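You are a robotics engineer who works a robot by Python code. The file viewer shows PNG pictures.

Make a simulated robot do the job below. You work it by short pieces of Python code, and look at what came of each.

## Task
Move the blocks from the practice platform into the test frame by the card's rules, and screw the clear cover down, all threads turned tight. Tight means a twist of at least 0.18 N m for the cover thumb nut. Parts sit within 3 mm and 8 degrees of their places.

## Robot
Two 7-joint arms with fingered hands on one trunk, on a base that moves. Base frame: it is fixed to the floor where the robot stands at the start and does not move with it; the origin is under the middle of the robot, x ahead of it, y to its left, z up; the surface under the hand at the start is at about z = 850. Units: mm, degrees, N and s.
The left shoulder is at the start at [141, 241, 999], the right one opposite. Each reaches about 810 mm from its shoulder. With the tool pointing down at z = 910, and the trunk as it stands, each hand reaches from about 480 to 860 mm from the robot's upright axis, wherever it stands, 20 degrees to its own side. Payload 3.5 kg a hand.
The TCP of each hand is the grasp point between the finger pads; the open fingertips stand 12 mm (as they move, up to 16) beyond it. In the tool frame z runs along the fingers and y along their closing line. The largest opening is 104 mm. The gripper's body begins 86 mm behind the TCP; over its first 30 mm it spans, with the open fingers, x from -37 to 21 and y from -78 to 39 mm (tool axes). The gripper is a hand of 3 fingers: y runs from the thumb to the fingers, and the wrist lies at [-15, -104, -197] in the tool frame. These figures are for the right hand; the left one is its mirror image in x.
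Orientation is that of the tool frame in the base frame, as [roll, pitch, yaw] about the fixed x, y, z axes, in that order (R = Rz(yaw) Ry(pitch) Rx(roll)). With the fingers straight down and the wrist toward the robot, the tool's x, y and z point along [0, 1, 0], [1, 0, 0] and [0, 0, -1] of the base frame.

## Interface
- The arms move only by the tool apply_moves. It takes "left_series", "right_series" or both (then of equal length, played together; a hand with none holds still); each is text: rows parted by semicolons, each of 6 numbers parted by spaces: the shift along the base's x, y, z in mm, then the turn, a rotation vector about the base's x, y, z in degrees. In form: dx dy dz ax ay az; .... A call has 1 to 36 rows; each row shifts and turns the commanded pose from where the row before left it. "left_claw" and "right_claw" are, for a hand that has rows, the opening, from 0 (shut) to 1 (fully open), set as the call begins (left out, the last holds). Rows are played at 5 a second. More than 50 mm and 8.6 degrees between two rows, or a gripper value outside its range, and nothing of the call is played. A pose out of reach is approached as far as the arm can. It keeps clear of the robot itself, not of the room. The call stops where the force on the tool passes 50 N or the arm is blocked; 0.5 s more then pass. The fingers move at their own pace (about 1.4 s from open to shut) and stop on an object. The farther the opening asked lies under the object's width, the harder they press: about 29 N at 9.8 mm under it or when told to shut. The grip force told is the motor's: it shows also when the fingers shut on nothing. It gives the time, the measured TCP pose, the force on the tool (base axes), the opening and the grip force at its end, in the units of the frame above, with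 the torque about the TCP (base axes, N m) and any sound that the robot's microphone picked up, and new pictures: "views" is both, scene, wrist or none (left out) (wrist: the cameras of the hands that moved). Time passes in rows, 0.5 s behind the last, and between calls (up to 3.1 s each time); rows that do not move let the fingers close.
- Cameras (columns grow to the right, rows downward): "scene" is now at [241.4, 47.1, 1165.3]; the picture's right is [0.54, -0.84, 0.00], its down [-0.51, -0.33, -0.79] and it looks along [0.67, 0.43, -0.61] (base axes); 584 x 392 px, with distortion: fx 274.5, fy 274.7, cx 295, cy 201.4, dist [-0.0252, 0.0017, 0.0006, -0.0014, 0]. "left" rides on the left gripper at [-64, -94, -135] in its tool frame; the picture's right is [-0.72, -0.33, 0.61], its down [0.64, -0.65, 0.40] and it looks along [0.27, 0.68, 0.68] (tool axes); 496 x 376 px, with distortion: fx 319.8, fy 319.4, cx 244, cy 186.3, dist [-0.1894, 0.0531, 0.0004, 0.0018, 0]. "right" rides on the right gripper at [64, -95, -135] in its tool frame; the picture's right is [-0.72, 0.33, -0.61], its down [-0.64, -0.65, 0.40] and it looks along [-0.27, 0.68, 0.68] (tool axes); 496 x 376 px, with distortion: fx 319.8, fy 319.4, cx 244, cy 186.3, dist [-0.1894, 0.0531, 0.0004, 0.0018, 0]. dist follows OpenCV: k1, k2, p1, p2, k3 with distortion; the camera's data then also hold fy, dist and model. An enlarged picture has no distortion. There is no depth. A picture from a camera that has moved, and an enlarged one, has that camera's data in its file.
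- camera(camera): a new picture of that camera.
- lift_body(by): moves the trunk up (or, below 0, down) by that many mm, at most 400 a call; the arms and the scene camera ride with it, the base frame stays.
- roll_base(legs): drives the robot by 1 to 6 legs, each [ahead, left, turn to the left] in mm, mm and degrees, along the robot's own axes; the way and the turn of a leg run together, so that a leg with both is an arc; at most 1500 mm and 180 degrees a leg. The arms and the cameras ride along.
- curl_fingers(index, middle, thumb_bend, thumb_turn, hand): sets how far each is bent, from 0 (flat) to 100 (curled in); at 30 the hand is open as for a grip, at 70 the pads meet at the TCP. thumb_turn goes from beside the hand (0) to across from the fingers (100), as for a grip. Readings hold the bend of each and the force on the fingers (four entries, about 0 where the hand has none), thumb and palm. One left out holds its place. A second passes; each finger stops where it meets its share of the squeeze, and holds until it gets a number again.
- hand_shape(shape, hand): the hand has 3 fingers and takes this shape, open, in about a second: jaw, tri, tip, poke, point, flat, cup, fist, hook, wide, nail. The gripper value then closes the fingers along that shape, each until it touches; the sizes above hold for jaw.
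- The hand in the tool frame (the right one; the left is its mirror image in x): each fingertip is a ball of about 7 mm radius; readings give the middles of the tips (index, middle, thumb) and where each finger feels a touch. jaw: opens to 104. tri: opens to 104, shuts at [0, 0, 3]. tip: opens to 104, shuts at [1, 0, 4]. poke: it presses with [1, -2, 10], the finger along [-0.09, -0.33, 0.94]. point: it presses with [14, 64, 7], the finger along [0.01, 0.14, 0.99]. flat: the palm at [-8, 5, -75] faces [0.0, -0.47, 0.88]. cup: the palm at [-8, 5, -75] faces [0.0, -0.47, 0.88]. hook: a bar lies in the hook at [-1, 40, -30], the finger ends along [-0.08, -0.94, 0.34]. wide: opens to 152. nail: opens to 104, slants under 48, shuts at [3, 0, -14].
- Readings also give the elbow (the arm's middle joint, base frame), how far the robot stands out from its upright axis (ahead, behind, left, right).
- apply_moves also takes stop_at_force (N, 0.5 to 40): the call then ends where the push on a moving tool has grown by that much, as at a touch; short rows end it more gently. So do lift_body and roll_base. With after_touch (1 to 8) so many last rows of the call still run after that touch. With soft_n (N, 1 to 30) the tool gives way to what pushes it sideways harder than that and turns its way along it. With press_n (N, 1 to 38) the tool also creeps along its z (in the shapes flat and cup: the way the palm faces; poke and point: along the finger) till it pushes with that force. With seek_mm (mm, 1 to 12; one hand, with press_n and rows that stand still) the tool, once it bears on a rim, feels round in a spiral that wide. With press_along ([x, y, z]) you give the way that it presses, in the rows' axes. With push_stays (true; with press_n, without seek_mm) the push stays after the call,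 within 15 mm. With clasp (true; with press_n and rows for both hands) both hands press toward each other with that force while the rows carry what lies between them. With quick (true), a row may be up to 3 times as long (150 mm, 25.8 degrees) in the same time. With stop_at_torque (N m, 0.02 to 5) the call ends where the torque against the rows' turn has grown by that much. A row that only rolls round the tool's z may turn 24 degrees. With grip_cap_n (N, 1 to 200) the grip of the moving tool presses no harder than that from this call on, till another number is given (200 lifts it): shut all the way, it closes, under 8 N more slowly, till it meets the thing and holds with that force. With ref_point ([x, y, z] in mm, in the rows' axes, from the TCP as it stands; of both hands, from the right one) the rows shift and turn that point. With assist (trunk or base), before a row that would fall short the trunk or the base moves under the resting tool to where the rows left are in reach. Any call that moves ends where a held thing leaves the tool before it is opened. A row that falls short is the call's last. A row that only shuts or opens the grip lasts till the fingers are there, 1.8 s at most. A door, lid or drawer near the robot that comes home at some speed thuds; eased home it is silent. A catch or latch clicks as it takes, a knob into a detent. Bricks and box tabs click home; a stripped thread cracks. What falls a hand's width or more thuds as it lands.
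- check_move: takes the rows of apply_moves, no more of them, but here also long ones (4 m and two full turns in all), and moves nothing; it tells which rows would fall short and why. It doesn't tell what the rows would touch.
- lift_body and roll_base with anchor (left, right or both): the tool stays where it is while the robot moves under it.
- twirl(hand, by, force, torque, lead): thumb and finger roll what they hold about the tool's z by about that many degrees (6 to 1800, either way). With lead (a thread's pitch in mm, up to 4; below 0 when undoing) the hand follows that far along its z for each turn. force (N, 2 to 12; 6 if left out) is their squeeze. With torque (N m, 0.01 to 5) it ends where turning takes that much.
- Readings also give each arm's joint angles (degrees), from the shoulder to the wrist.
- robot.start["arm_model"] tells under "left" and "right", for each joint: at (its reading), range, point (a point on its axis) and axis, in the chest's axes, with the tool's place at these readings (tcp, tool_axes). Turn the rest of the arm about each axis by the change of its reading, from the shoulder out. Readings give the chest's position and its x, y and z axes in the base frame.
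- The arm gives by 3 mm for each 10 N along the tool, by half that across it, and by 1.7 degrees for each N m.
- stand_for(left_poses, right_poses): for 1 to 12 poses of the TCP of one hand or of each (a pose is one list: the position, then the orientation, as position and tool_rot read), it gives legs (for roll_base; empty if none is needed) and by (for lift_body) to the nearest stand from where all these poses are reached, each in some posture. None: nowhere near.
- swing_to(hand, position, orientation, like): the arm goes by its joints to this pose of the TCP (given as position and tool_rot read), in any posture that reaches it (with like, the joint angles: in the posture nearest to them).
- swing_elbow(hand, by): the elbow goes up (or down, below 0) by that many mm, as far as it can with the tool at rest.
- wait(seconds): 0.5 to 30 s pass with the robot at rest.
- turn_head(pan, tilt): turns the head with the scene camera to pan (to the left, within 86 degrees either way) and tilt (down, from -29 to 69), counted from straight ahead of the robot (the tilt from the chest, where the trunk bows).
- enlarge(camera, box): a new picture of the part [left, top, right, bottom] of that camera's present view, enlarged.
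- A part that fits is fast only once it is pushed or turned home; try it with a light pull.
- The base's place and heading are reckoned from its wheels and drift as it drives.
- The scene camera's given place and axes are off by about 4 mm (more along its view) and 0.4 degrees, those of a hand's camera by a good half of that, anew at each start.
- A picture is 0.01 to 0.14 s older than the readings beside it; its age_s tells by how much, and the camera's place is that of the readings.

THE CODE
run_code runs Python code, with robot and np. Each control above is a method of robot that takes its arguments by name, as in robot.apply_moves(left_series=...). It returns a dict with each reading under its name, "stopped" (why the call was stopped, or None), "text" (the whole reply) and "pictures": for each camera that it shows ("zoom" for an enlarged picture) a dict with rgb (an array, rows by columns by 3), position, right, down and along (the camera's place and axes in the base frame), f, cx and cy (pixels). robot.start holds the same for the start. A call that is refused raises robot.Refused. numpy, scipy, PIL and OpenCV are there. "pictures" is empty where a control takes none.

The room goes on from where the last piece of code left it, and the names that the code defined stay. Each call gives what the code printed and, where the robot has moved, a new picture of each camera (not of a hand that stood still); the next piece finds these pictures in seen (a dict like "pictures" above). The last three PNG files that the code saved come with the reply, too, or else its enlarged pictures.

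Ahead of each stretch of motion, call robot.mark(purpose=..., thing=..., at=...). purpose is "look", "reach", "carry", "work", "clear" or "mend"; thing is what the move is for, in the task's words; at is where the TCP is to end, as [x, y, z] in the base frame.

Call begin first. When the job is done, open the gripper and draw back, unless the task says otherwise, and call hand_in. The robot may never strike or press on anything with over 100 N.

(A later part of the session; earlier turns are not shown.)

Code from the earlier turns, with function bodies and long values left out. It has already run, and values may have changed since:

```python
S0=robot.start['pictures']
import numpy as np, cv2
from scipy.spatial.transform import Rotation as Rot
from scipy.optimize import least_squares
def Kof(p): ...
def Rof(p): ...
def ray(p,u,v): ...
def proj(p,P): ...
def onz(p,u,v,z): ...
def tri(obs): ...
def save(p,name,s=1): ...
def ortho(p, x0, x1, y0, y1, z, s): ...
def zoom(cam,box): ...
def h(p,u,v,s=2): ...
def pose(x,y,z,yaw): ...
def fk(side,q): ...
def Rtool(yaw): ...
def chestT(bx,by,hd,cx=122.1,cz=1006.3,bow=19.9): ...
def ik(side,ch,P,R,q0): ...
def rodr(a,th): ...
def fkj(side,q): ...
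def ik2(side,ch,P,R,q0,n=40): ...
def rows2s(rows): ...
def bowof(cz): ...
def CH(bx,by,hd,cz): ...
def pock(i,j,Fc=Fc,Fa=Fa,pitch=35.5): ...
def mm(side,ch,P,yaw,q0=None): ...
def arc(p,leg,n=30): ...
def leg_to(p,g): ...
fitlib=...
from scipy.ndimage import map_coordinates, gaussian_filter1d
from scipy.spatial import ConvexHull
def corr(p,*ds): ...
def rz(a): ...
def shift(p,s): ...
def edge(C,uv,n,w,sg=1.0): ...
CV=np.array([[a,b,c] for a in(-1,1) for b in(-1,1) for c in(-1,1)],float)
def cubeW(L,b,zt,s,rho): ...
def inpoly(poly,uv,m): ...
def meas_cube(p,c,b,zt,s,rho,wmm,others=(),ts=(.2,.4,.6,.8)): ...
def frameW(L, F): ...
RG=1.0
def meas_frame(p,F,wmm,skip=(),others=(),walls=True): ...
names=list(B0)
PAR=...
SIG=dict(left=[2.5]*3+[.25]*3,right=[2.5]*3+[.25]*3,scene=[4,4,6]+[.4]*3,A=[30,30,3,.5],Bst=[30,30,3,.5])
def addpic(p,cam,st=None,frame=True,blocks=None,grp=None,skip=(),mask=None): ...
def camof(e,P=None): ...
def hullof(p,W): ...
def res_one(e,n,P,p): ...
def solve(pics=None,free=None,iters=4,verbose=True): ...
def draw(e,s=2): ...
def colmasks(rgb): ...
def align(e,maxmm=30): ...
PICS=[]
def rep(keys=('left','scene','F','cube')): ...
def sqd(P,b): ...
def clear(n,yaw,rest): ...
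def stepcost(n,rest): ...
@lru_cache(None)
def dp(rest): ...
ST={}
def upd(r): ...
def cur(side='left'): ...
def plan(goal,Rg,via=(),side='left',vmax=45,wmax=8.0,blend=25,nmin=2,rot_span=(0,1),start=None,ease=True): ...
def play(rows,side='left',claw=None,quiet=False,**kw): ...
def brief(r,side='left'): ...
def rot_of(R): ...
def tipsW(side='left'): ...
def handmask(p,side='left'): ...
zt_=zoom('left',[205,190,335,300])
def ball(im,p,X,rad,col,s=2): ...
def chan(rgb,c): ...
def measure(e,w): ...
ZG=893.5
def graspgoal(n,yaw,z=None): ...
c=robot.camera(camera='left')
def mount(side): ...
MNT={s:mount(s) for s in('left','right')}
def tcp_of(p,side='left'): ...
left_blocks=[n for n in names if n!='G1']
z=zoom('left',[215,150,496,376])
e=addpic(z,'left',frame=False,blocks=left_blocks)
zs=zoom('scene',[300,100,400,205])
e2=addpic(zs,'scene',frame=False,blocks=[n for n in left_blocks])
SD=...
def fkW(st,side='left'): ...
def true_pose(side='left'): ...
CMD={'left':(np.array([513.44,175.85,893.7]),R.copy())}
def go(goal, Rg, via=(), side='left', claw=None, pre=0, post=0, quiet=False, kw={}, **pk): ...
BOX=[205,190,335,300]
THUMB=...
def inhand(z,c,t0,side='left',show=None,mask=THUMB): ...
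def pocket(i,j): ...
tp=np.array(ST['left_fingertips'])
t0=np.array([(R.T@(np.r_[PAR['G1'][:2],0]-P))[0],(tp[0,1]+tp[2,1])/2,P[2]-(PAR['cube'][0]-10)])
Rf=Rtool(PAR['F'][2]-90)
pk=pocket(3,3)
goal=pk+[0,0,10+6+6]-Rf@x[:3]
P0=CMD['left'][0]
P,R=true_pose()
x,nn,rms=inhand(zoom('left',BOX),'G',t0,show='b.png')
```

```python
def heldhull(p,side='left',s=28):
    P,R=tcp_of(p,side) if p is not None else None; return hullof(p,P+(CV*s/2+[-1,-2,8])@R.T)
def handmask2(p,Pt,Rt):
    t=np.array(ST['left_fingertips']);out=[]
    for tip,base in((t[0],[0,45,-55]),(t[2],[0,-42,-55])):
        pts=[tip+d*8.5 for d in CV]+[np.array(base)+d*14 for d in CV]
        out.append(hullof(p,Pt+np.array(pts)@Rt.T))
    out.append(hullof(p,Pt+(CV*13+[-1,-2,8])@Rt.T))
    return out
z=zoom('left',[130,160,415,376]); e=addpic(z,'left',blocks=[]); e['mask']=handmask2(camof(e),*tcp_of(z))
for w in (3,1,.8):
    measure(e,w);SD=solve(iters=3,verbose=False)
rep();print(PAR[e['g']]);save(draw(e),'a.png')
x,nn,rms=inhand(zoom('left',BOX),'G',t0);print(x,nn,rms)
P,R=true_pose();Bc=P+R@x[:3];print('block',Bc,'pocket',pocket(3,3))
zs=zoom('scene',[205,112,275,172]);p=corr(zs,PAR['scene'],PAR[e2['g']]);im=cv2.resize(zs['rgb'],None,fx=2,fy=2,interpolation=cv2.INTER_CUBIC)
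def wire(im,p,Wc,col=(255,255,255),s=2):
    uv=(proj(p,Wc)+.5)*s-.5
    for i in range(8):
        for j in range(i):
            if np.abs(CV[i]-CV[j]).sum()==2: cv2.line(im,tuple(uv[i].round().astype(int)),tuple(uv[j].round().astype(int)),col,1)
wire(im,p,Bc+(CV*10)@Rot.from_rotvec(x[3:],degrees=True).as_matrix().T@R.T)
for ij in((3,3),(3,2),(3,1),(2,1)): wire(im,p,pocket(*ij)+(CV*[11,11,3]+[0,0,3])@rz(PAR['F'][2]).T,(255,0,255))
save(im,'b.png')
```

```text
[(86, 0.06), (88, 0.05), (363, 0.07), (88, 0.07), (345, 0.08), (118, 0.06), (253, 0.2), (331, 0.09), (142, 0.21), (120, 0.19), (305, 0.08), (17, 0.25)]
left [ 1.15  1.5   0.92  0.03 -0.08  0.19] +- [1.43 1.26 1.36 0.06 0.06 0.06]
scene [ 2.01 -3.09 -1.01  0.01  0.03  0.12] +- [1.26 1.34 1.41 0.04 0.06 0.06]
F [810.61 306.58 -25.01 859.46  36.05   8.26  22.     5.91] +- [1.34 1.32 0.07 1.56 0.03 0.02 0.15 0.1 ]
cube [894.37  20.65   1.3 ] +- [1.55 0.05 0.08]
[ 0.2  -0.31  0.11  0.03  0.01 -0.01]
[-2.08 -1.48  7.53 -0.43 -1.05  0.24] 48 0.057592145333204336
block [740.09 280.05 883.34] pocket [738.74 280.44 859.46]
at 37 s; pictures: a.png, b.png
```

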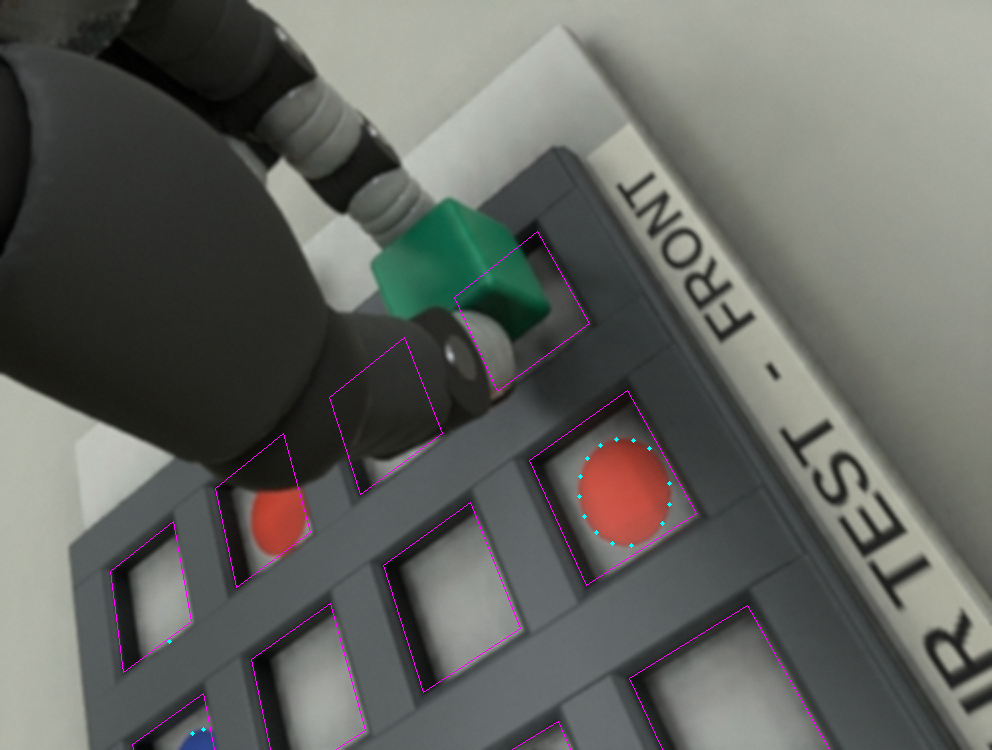

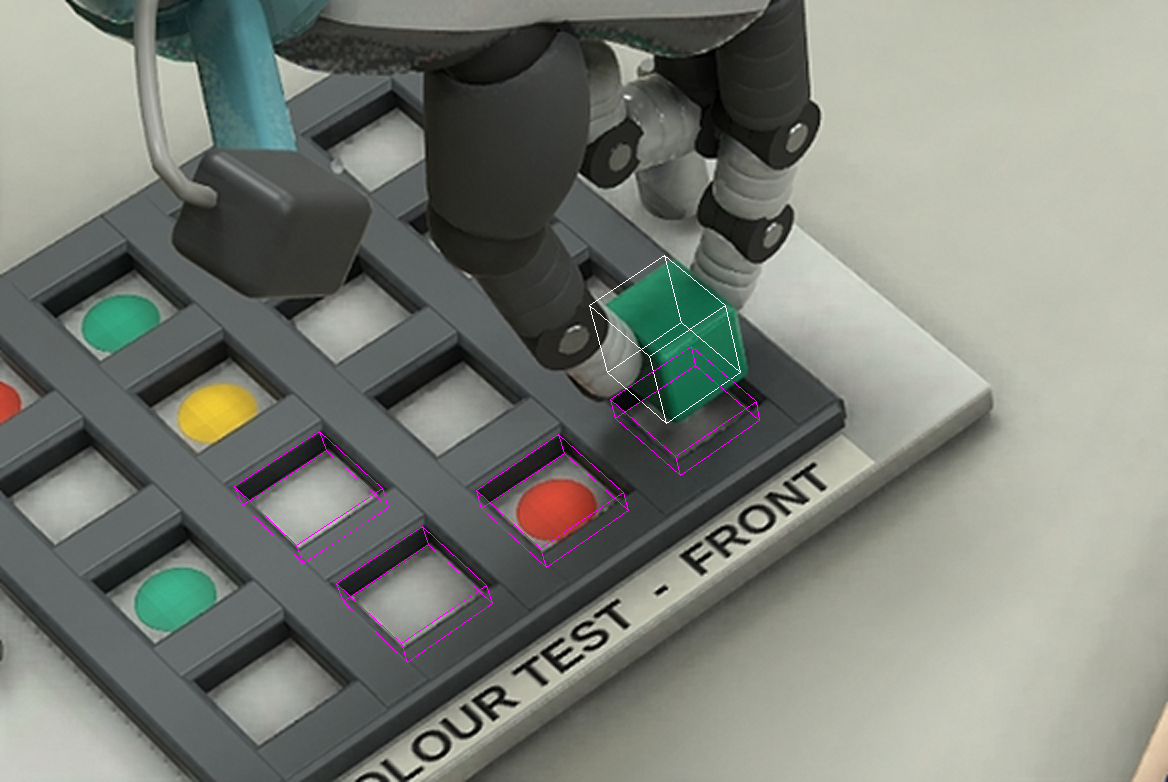

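```python
src=fitlib[fitlib.index('def meas_frame'):].replace('(ins>out+25)&(ins>120)&(out>45)','(ins>out*1.3)&(ins>60)&(out>12)')
exec(src)
# cube: zt,size,rho ; bias in px: [scene cube, near cube, lin cube, scene dot, near dot, lin dot, scene wall, near wall, lin wall]
PAR['bias']=np.zeros(9);SIG['bias']=[1.]*9
def kind(e): return 0 if e['cam']=='scene' else (2 if e['p']['position'][2]>1180 else 1)
def res_one(e,n,P,p):
    L,N,M=e['M'][n];kd=kind(e)
    if n=='F': W=frameW(L,P['F']); rr=-RG*L[:,6]; b=np.where(L[:,6]>0,P['bias'][6+kd],P['bias'][3+kd])
    else: W=cubeW(L,P[n],*P['cube']); rr=P['cube'][2]; b=P['bias'][kd]
    k=p['f']/((W-p['position'])@p['along'])
    return (((proj(p,W)-M)*N).sum(1)+rr*k+b)/k
import inspect
def solve(pics=None,free=None,iters=4,verbose=False):
    pics=[e for e in (pics or PICS) if e['M']]
    keys=[k for k in PAR if (free is None or k in free)]
    off=dict(zip(keys,np.cumsum([0]+[len(PAR[k]) for k in keys]))); nP=sum(len(PAR[k]) for k in keys)
    for it in range(iters):
        H=np.eye(nP)*1e-4;g=np.zeros(nP)
        for k in keys:
            if k in SIG: w=1/np.array(SIG[k],float)**2;ii=off[k]+np.arange(len(w));H[ii,ii]+=w;g[ii]+=w*(PAR[k]-MU.get(k,0))
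        for e in pics:
            p=camof(e);ns=list(e['M']);r0=[res_one(e,n,PAR,p) for n in ns];st=np.cumsum([0]+[len(a) for a in r0]);r=np.concatenate(r0)
            J=np.zeros((len(r),nP))
            for k in [e['cam'],e['g'],e['st'],'cube','bias']+ns:
                if k not in off: continue
                for i in (range(len(PAR[k])) if k!='bias' else range(kind(e),9,3)):
                    P=dict(PAR);P[k]=PAR[k].copy();P[k][i]+=1e-3
                    if k in ns: a=ns.index(k);J[st[a]:st[a+1],off[k]+i]=(res_one(e,k,P,p)-r0[a])/1e-3
                    else: pp=camof(e,P);J[:,off[k]+i]=(np.concatenate([res_one(e,n,P,pp) for n in ns])-r)/1e-3
            sc_=max(.25,1.5*np.median(np.abs(r))); w=1/(.35**2)/(1+(r/sc_)**2)
            u=np.flatnonzero(np.abs(J).sum(0));Ju=J[:,u]
            H[np.ix_(u,u)]+=Ju.T@(Ju*w[:,None]);g[u]+=Ju.T@(w*r); e['rms']=1.48*np.median(np.abs(r));e['n']=len(r)
        d=-np.linalg.solve(H,g)
        for k in keys: PAR[k]=PAR[k]+d[off[k]:off[k]+len(PAR[k])]
    sd=np.sqrt(np.diag(np.linalg.inv(H))); return {k:sd[off[k]:off[k]+len(PAR[k])] for k in keys}
MU={}
es=addpic(zs,'scene',blocks=[]);es['mask']=handmask2(camof(es),*true_pose())+[hullof(camof(es),P+(CV*22+[-64,-94,-145])@R.T)]
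for e_ in PICS: measure(e_,.8)
SD=solve(iters=3);rep(('left','scene','F','cube','bias'))
def inhand(z,c,t0,side='left',show=None,zs=None,gs=None):
    P,R=tcp_of(z,side);x=np.r_[t0,0,0,0.];x0=x.copy();sg=np.array([3,1,1,2,2,4]);s,rho=PAR['cube'][1:]
    W=lambda L,x: P+((L*(s/2-rho))@Rot.from_rotvec(x[3:],degrees=True).as_matrix().T+x[:3])@R.T
    views=[(corr(z,PAR[side]),[THUMB],PAR['bias'][1])]
    if zs is not None:
        ps_=corr(zs,PAR['scene'],gs if gs is not None else np.zeros(6)); t=np.array(ST[side+'_fingertips'])
        sph=np.array([[np.cos(a)*np.cos(b),np.sin(a)*np.cos(b),np.sin(b)] for a in np.arange(0,6.28,.5) for b in np.arange(-1.5,1.6,.5)])
        mk=[hullof(ps_,P+np.vstack([t[2]+sph*8,t[2]+[0,-12,-25]+sph*11])@R.T),hullof(ps_,P+np.vstack([t[2]+[0,-12,-25]+sph*11,[0,-40,-70]+sph*18])@R.T),hullof(ps_,P+(CV*18+[-64,-94,-145])@R.T)]
        views.append((ps_,mk,PAR['bias'][0]))
    Cs=[chan(v[0]['rgb'],c) for v in views]
    for wmm in (3,1.5,.8,.6):
        MS=[]
        for (p,mks,b),C in zip(views,Cs):
            uv=proj(p,W(CV,x));hv=ConvexHull(uv).vertices;L=[];N=[]
            for i,j in zip(hv,np.roll(hv,-1)):
                d=uv[j]-uv[i];n=np.array([d[1],-d[0]])/np.linalg.norm(d)
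                for t in np.linspace(.1,.9,10): L.append(CV[i]*(1-t)+CV[j]*t);N.append(n)
            L=np.array(L);N=np.array(N);kk=p['f']/((W(L,x)-p['position'])@p['along']);u0=proj(p,W(L,x))+N*(rho*kk)[:,None]
            m,g,ok,pr=edge(C,u0,N,max(2.5,wmm*kk.mean()),max(1,.25*kk.mean()));ins=pr[:,:4].mean(1);out=pr[:,-4:].mean(1)
            ok&=(ins>12)&(out<ins*.4)&(out>-25)&(g>1.2)
            for mk in mks: ok&=~inpoly(mk,u0,3)&~inpoly(mk,m,3)
            MS.append((p,L[ok],N[ok],m[ok],kk[ok],b))
        f=lambda x:np.concatenate([(((proj(p,W(L,x))-m)*N).sum(1)+b)/kk+rho for p,L,N,m,kk,b in MS if len(L)])
        x=least_squares(lambda x:np.r_[np.arcsinh(f(x)/.3)*.8,(x-x0)/sg],x,loss='soft_l1').x
    if show:
        ims=[]
        for p,L,N,m,kk,b in MS:
            im=cv2.resize(p['rgb'],None,fx=2,fy=2,interpolation=cv2.INTER_CUBIC);wire(im,p,W(CV*(s/2)/(s/2-rho),x))
            for u,v in m: cv2.circle(im,(int(round(u*2+.5)),int(round(v*2+.5))),2,(0,255,255),-1)
            c0=(proj(p,W(np.zeros((1,3)),x))[0]*2).astype(int);im=np.pad(im,((300,300),(300,300),(0,0)));ims.append(im[c0[1]+50:c0[1]+550,c0[0]+50:c0[0]+550])
        save(np.concatenate(ims,1),show)
    return x,[len(a[1]) for a in MS],round(float(1.48*np.median(np.abs(f(x)))),2)
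zb=zoom('left',BOX)
print(inhand(zb,'G',t0));x,nn,rms=inhand(zb,'G',t0,zs=zs,gs=PAR[es['g']],show='a.png');print(x,nn,rms)
Bc=P+R@x[:3];print('block',Bc,'pocket',pocket(3,3),PAR[es['g']],PAR[e['g']])
```

```text
[(103, 0.04), (362, 0.06), (90, 0.08), (342, 0.08), (112, 0.06), (251, 0.19), (329, 0.08), (140, 0.13), (120, 0.13), (305, 0.09), (30, 0.05), (74, 0.07)]
left [ 1.    1.33  1.14  0.02 -0.04  0.17] +- [1.43 1.24 1.34 0.06 0.06 0.06]
scene [ 2.1  -3.18 -0.87  0.01  0.03  0.11] +- [1.25 1.33 1.4  0.04 0.05 0.06]
F [810.52 306.5  -25.01 859.46  36.06   8.42  22.36   5.83] +- [1.33 1.3  0.07 1.55 0.03 0.12 0.31 0.16]
cube [894.5   20.98   1.46] +- [1.55 0.15 0.11]
bias [-0.28 -0.04 -0.27 -0.21 -0.08 -0.26 -0.32 -0.21 -0.19] +- [0.12 0.21 0.11 0.23 0.42 0.17 0.35 0.59 0.26]
(array([-1.1 ,  0.04,  9.84, -1.25,  0.23, -0.19]), [40], 0.1)
[-0.44  1.28 11.51 -0.57 -0.52 -0.36] [40, 48] 0.06
block [740.42 276.83 879.38] pocket [738.64 280.35 859.46] [-0.07 -0.04  0.02  0.   -0.02 -0.01] [ 0.25 -0.32  0.11  0.03  0.02 -0.01]
at 37 s; pictures: a.png
```

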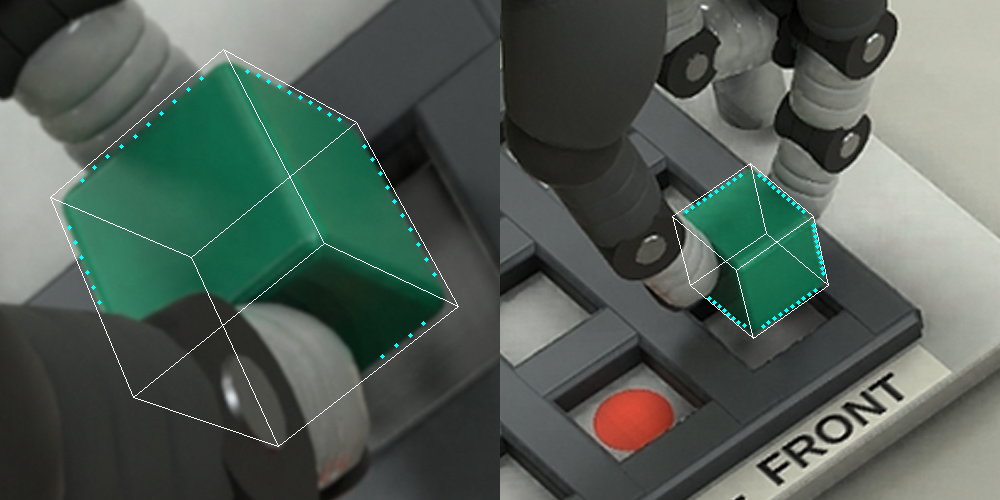

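```python
def orthoF(p,c,ang,w,hh,zz,s):
    a=np.arange(-w,w,1/s);b=np.arange(-hh,hh,1/s);A,B=np.meshgrid(a,b)
    Wp=np.stack([-B.ravel(),-A.ravel(),np.zeros(A.size)],1)@rz(ang).T+np.r_[c[:2],zz]
    uv=proj(p,Wp).astype(np.float32);return cv2.remap(p['rgb'],uv[:,0].reshape(A.shape),uv[:,1].reshape(A.shape),cv2.INTER_CUBIC)
F=PAR['F']
z1=zoom('left',[255,250,400,376]);p1_=corr(z1,PAR['left'],PAR[e['g']])
def grid(im,w,hh,s,xs,ys):
    im=im.copy()
    for v in xs: cv2.line(im,(int(round((w+v)*s)),0),(int(round((w+v)*s)),im.shape[0]),(255,0,255),1)
    for v in ys: cv2.line(im,(0,int(round((hh+v)*s))),(im.shape[1],int(round((hh+v)*s))),(255,0,255),1)
    return im
br=lambda im:np.clip(im*1.8,0,255).astype(np.uint8)
o1=orthoF(p1_,pocket(3,2),F[2],32,30,F[3]+6,10);o2=orthoF(p1_,pocket(3,2),F[2],32,30,F[3],10)
save(np.concatenate([grid(br(o1),32,30,10,[-25,-11,11,25],[-25,-11,11]),grid(br(o2),32,30,10,[-11,11],[-11,11])],1),'a.png')
prof=o1[480:530].mean((0,2));
from scipy.signal import find_peaks
print('seams',(find_peaks(-gaussian_filter1d(prof,1.5),prominence=1.5)[0]/10-32))
pg=camof(PICS[19]);ims=[]
for n in ('B2','R1','G3'):
    ims.append(grid(orthoF(pg,PAR[n],PAR[n][2],16,16,PAR['cube'][0]-.4,12),16,16,12,[-10,10],[-10,10]))
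save(np.concatenate(ims,1),'b.png')
```

```text
seams [-23.3 -12.8  13.   23.6]
at 37 s; pictures: a.png, b.png
```

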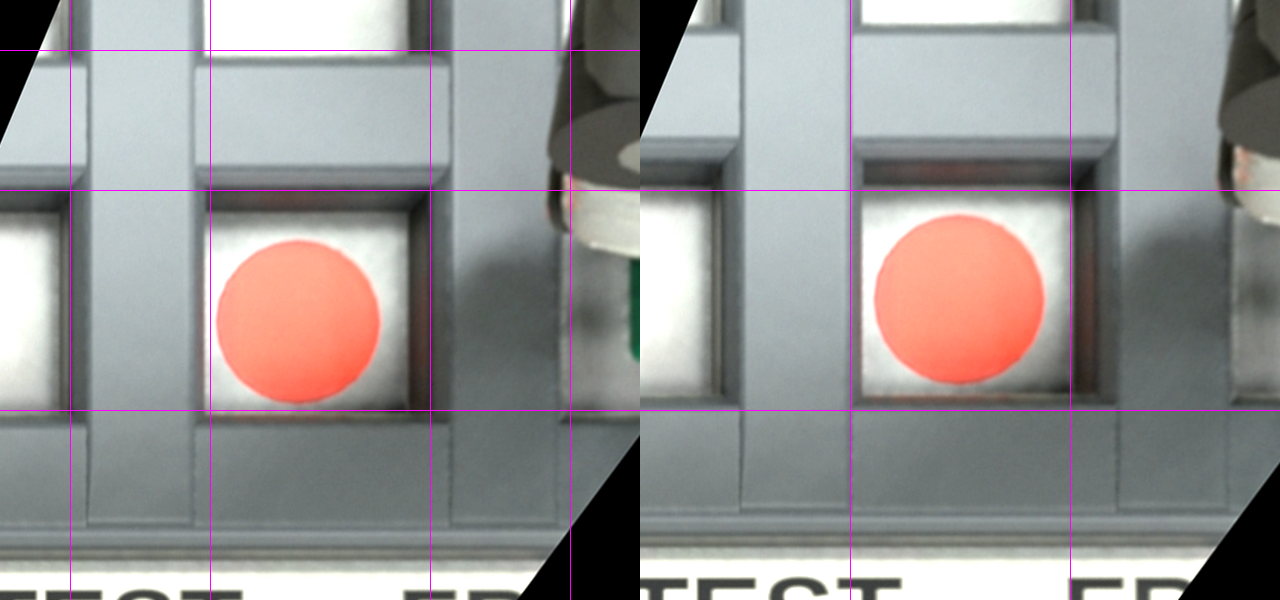

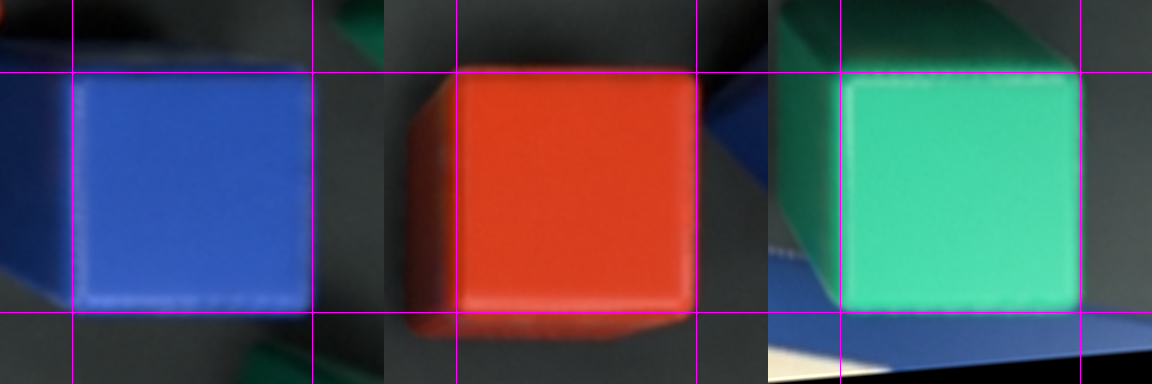

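```python
d=np.r_[pocket(3,3)[:2]-[740.35,277.8],0]
C0,Rc=CMD['left']
r=go(C0+d+[0,0,-9.7],Rc,via=[C0+d+[0,0,-2.5]],blend=1.5,vmax=4,kw=dict(stop_at_force=4))
P,R=true_pose();print('true',P,np.round(rot_of(R),2),'cmd',CMD['left'][0])
zb=zoom('left',BOX);zs=zoom('scene',[205,112,275,172])
x,nn,rms=inhand(zb,'G',np.array([-1,0,9.7]),zs=zs,gs=PAR[es['g']],show='a.png');print(x,nn,rms,P+R@x[:3],pocket(3,3),ST['left_fingertips'])
```

```text
time 38.9 | position [736.6, 280.5, 883.8] | tool_rot [179.7, -0.1, -24.9] | force [0.0, 0.0, -0.1] | gripper_width 16.0 | finger_force 7.5
   >> left joints allow a turn about the tool's z of: [60.0, -150.0] / stopped in row 5 (left hand): the force on the tool changed by as much as was asked; the commanded pose now lies on the row's line, as far along as the tool got
true [739.16 279.15 882.75] [179.68  -0.28 -25.09] cmd [736.6 280.5 883.8]
[-1.13 -0.53  9.21 -1.8   0.79  0.64] [39, 43] 0.12 [738.38 280.05 873.53] [738.64 280.35 859.46] [[0.0, 14.0, 4.5], [7.8, -3.0, -59.2], [0.0, -16.7, 3.4]]
at 39 s; pictures: scene, left, a.png
```

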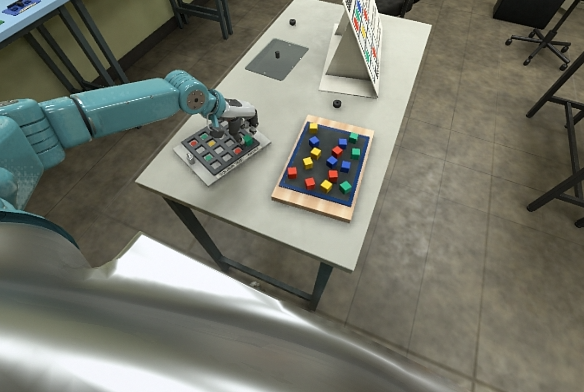

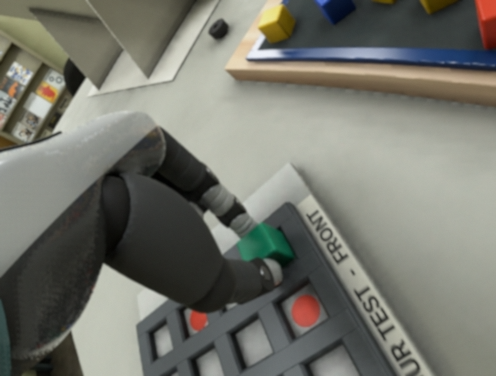

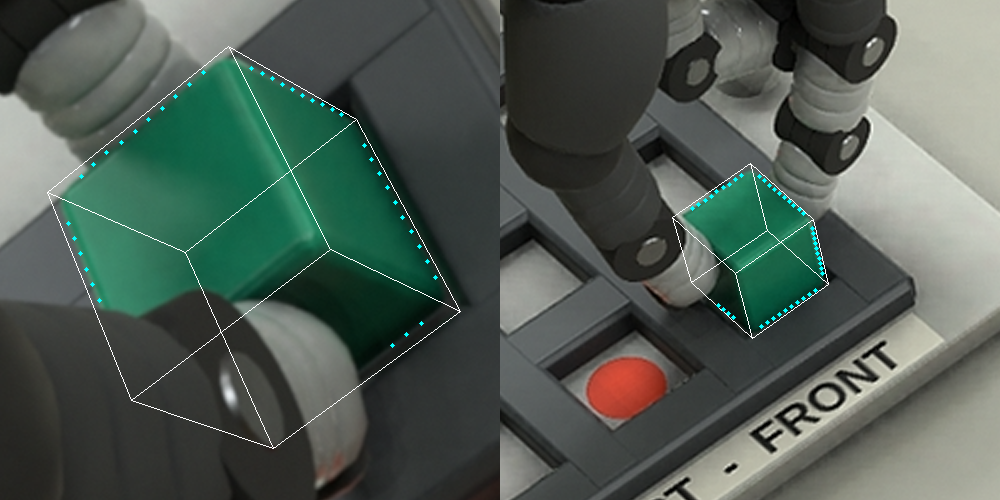

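```python
CMD['left']=(np.array([737.64,280.88,881.8]),Rc)
r=go(CMD['left'][0]+[0,0,-3.2],Rc,vmax=1.5,kw=dict(stop_at_force=4),ease=False)
P,R=true_pose();print('true',P,np.round(rot_of(R),2),'cmd',CMD['left'][0])
zb=zoom('left',BOX);zs=zoom('scene',[205,112,275,172])
x,nn,rms=inhand(zb,'G',np.array([-1,0,9.7]),zs=zs,gs=PAR[es['g']],show='a.png');print(x,nn,rms,P+R@x[:3],pocket(3,3),ST['left_fingertips'],ST['left_finger forces'])
```

```text
time 40.0 | position [737.0, 281.5, 879.9] | tool_rot [179.7, -0.1, -24.9] | force [0.6, -0.3, -0.2] | gripper_width 16.0 | finger_force 8.2
   >> left joints allow a turn about the tool's z of: [60.0, -150.0]
true [739.06 279.19 880.3 ] [179.64  -0.18 -25.02] cmd [737.64 280.88 878.6 ]
[-1.26 -0.46  8.87 -7.17  6.22 -3.56] [32, 28] 0.21 [738.12 280.09 871.42] [738.64 280.35 859.46] [[0.0, 14.0, 4.5], [7.8, -3.0, -59.2], [0.0, -16.7, 3.4]] [7.5, 0.0, 0.0, 0.0, 7.4, 0.1]
at 40 s; pictures: scene, left, a.png
```

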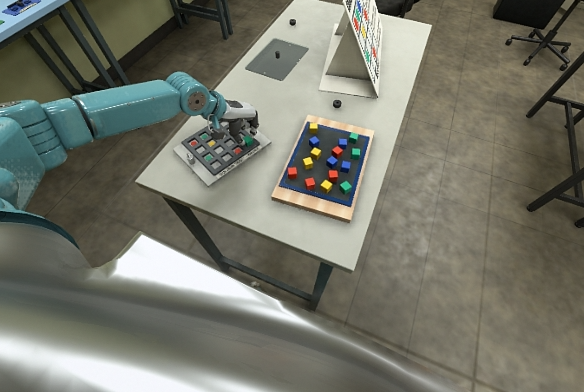

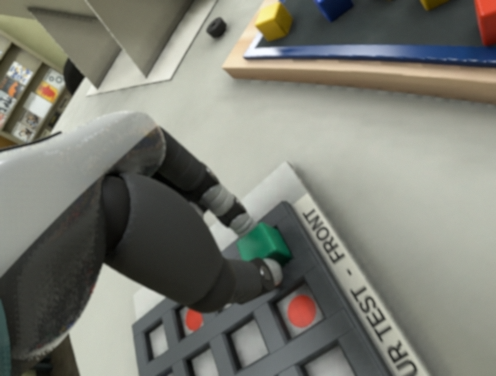

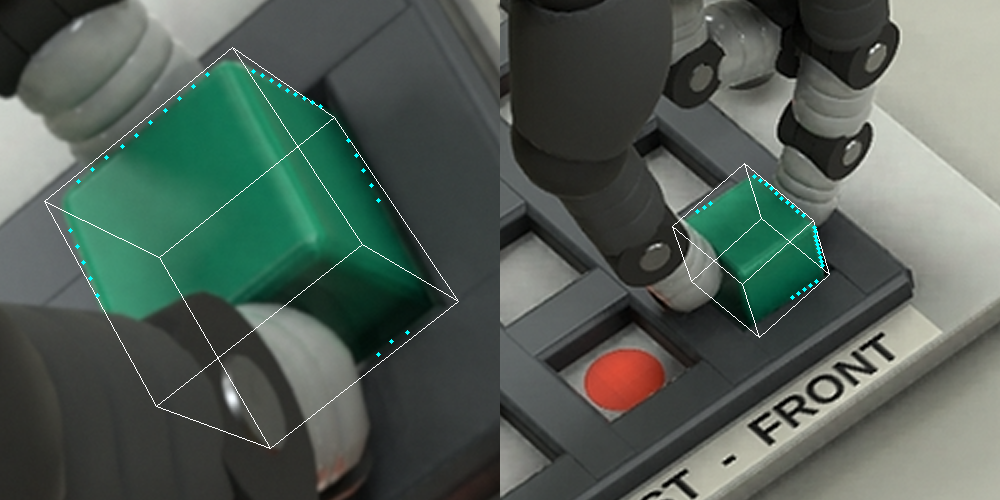

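```python
OPEN=0.265
rest=[n for n in names if n!='G1']; filled=[(3,3)]
def leave_and_reach(n,yaw,zpre=912,shift=(0,0,0)):
    C0,Rc=CMD['left']; g,Rg=graspgoal(n,yaw,zpre)
    robot.mark(purpose='clear',thing='block in its pocket',at=(C0+[0,0,25]).round(1).tolist())
    r=play([list(shift)+[0,0,0]],claw=OPEN); CMD['left']=(C0+shift,Rc); C0=C0+shift
    robot.mark(purpose='reach',thing=dict(R='red',G='green',B='blue',Y='yellow')[n[0]]+' block',at=[round(float(g[0]),1),round(float(g[1]),1),ZG])
    return go(g,Rg,via=[np.r_[C0[:2],938],np.r_[g[:2],938]],blend=28,vmax=42,rot_span=(.1,.95))
r=leave_and_reach('B1',-124); print(r['left_fingertips'])
P,R=true_pose();print('true',P,np.round(rot_of(R),2),'cmd',CMD['left'][0])
z=zoom('left',[215,150,496,376]); e=addpic(z,'left',frame=False,blocks=rest); e['mask']=handmask(camof(e))
zs=zoom('scene',[168,110,280,186]); save(zs,'b.png',2)
for w in (3,1,.8):
    measure(e,w);SD=solve(iters=2)
rep(('left','scene','F','cube'));print(PAR[e['g']],PAR['B1']);save(draw(e),'a.png')
```

```text
time 41.5 | position [737.0, 281.6, 879.8] | tool_rot [179.7, -0.1, -24.9] | force [-0.8, -0.1, 0.3] | gripper_width 26.4 | finger_force 0.0
   >> left joints allow a turn about the tool's z of: [60.0, -150.0]
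time 43.6 | position [563.5, 230.7, 913.3] | tool_rot [-179.9, 0.0, -35.3] | force [0.0, 0.3, 0.1] | gripper_width 26.6 | finger_force 0.0
   >> left joints allow a turn about the tool's z of: [50.0, -120.0]
[[0.5, 21.8, 4.1], [9.3, -4.4, -46.6], [0.3, -21.6, 2.7]]
true [562.83 228.39 912.48] [-179.98   -0.    -35.32] cmd [562.07 229.7  912.  ]
[(362, 0.06), (90, 0.09), (342, 0.08), (112, 0.06), (251, 0.19), (329, 0.08), (140, 0.14), (120, 0.15), (305, 0.09), (30, 0.09), (74, 0.06), (121, 0.17)]
left [ 4.17  1.24 -0.95 -0.01 -0.03  0.16] +- [1.23 1.01 1.22 0.06 0.05 0.06]
scene [ 3.04 -0.19 -2.21 -0.01  0.01  0.09] +- [1.01 1.16 1.35 0.04 0.05 0.06]
F [808.44 309.98 -24.99 859.24  36.03   8.42  22.34   5.8 ] +- [1.01 1.   0.07 1.54 0.03 0.12 0.31 0.16]
cube [894.35  21.06   1.52] +- [1.53 0.15 0.11]
[ 0.08  0.72 -0.11 -0.06  0.01  0.03] [560.02 233.53 -35.  ]
at 44 s; pictures: scene, left, b.png, a.png
```

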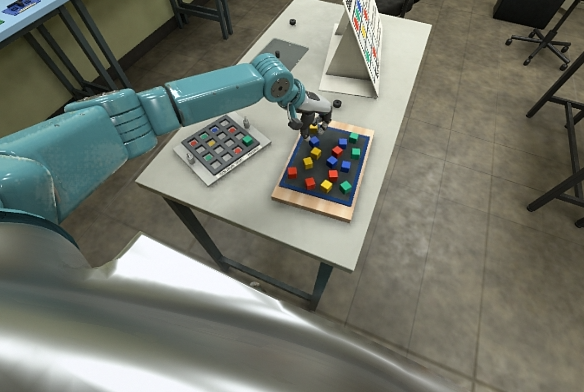

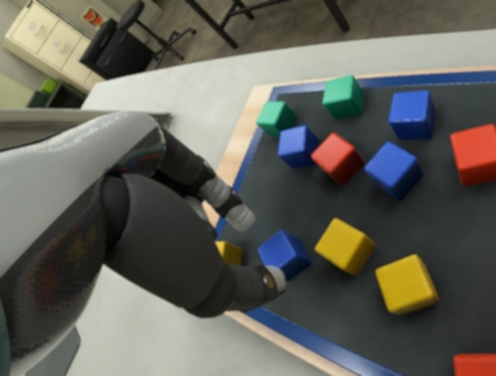

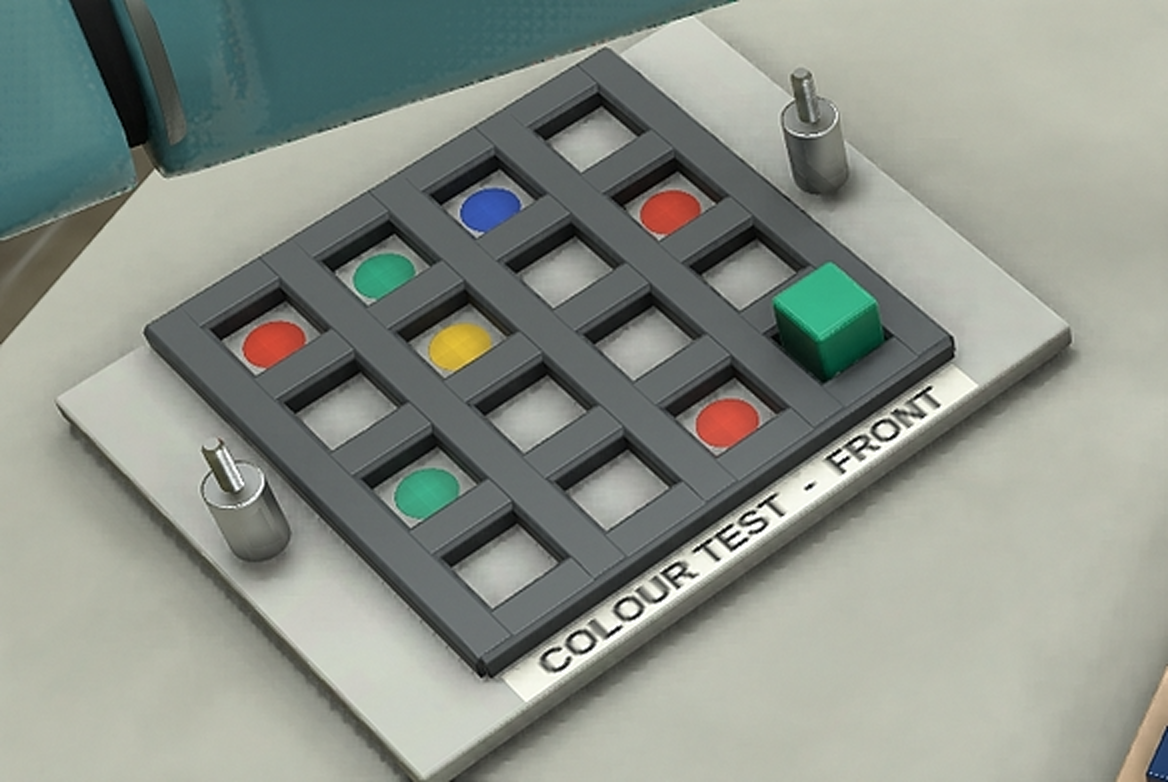

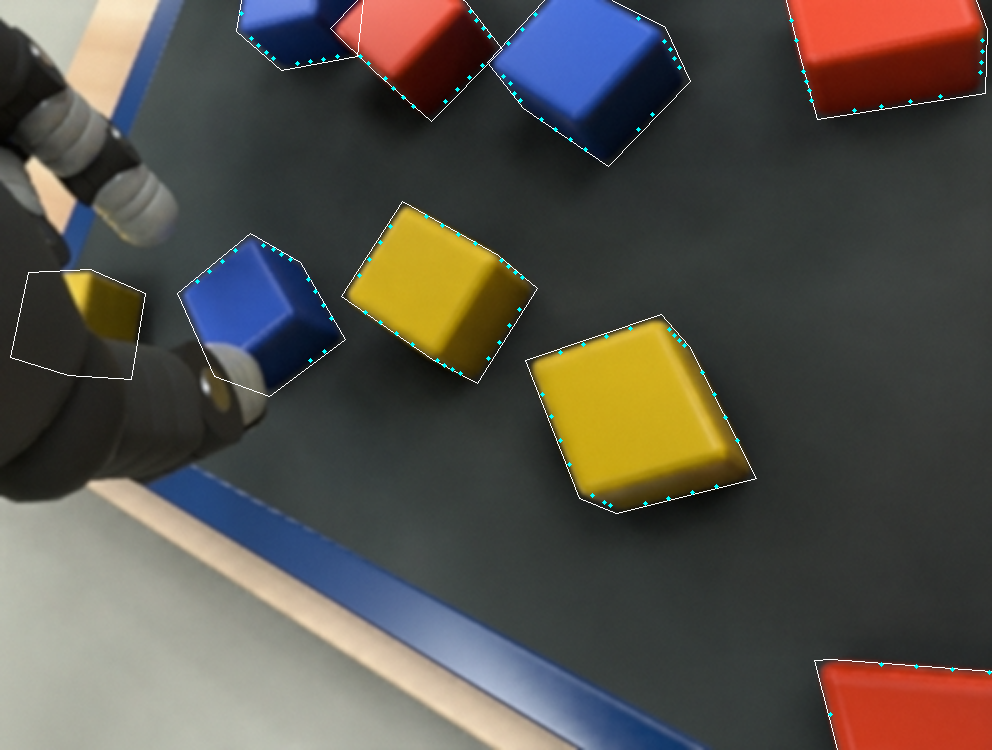

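```python
MU['left']=np.array([1.2,1.4,.8,0,0,0]);SIG['left']=[.05]*3+[.25]*3
for e_ in PICS:
    if e_['g'][0]=='p': SIG[e_['g']]=[1.]*3+[.08]*3
SD=solve(iters=3);rep(('left','scene','F','cube'))
for e_ in PICS[16:]: print(e_['cam'],e_['g'],Rof(e_['p']).T@PAR[e_['g']][:3],PAR[e_['g']][3:],SD[e_['g']][:3])
def tcp_e(e): return tcp_of(corr(e['p'],PAR[e['g']]),e['cam'])
P,R=tcp_e(e);print(P,np.round(rot_of(R),2),ST['left_position'],CMD['left'][0],PAR['B1'])
zs=zoom('scene',[270,105,350,175]);es2=addpic(zs,'scene',frame=False,blocks=rest);SIG[es2['g']]=[1.]*3+[.08]*3
es2['mask']=handmask(camof(es2))+[hullof(camof(es2),P+(CV*22+[-64,-94,-145])@R.T)]
for w in (2,.8): measure(es2,w);solve([es2],free=[es2['g']],iters=2)
im=cv2.resize(zs['rgb'],None,fx=2,fy=2,interpolation=cv2.INTER_CUBIC)
T=P+np.array(ST['left_fingertips'])@R.T
for X in T[[0,2]]: ball(im,camof(es2),X,6.7,(255,0,255))
save(im,'a.png')
zb=zoom('left',BOX);im=cv2.resize(zb['rgb'],None,fx=2,fy=2,interpolation=cv2.INTER_CUBIC)
for X in T[[0,2]]: ball(im,corr(zb,PAR['left'],PAR[e['g']]),X,6.7,(255,0,255))
save(im,'b.png')
```

```text
[(362, 0.06), (90, 0.08), (342, 0.08), (112, 0.07), (251, 0.17), (329, 0.08), (140, 0.13), (120, 0.14), (305, 0.09), (30, 0.05), (74, 0.05), (121, 0.12)]
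left [ 1.2   1.4   0.8  -0.11 -0.01  0.24] +- [0.05 0.05 0.05 0.08 0.07 0.08]
scene [ 2.45 -2.74 -0.71 -0.    0.04  0.1 ] +- [0.83 0.68 0.71 0.05 0.07 0.09]
F [809.81 307.3  -25.   860.    36.     8.41  22.28   5.83] +- [0.53 0.6  0.1  0.65 0.05 0.12 0.32 0.16]
cube [895.08  21.07   1.54] +- [0.6  0.15 0.11]
left p16 [-0.96 -0.57  1.3 ] [ 0.06  0.01 -0.02] [0.52 0.53 0.45]
scene p17 [ 0.59 -0.2   0.22] [-0.   -0.01  0.  ] [0.65 0.63 0.56]
left p18 [-0.1   0.16 -0.24] [ 0.01  0.   -0.  ] [0.52 0.48 0.52]
left p19 [-0.22  0.2   0.26] [-0.03 -0.01 -0.05] [0.51 0.47 0.53]
scene p20 [ 0.45 -0.13 -0.19] [ 0.02 -0.02 -0.01] [0.65 0.64 0.56]
left p21 [-1.32 -0.13 -0.1 ] [ 0.03  0.01 -0.  ] [0.51 0.54 0.64]
scene p22 [ 0.66 -0.29 -0.02] [ 0.   -0.03 -0.02] [0.76 0.75 0.83]
left p23 [ 1.04  0.73 -0.2 ] [-0.03  0.01  0.02] [0.47 0.46 0.49]
[563.96 229.17 912.23] [-179.95   -0.02  -35.32] [563.5, 230.7, 913.3] [562.07 229.7  912.  ] [561.7  230.98 -35.04]
at 44 s; pictures: a.png, b.png
```

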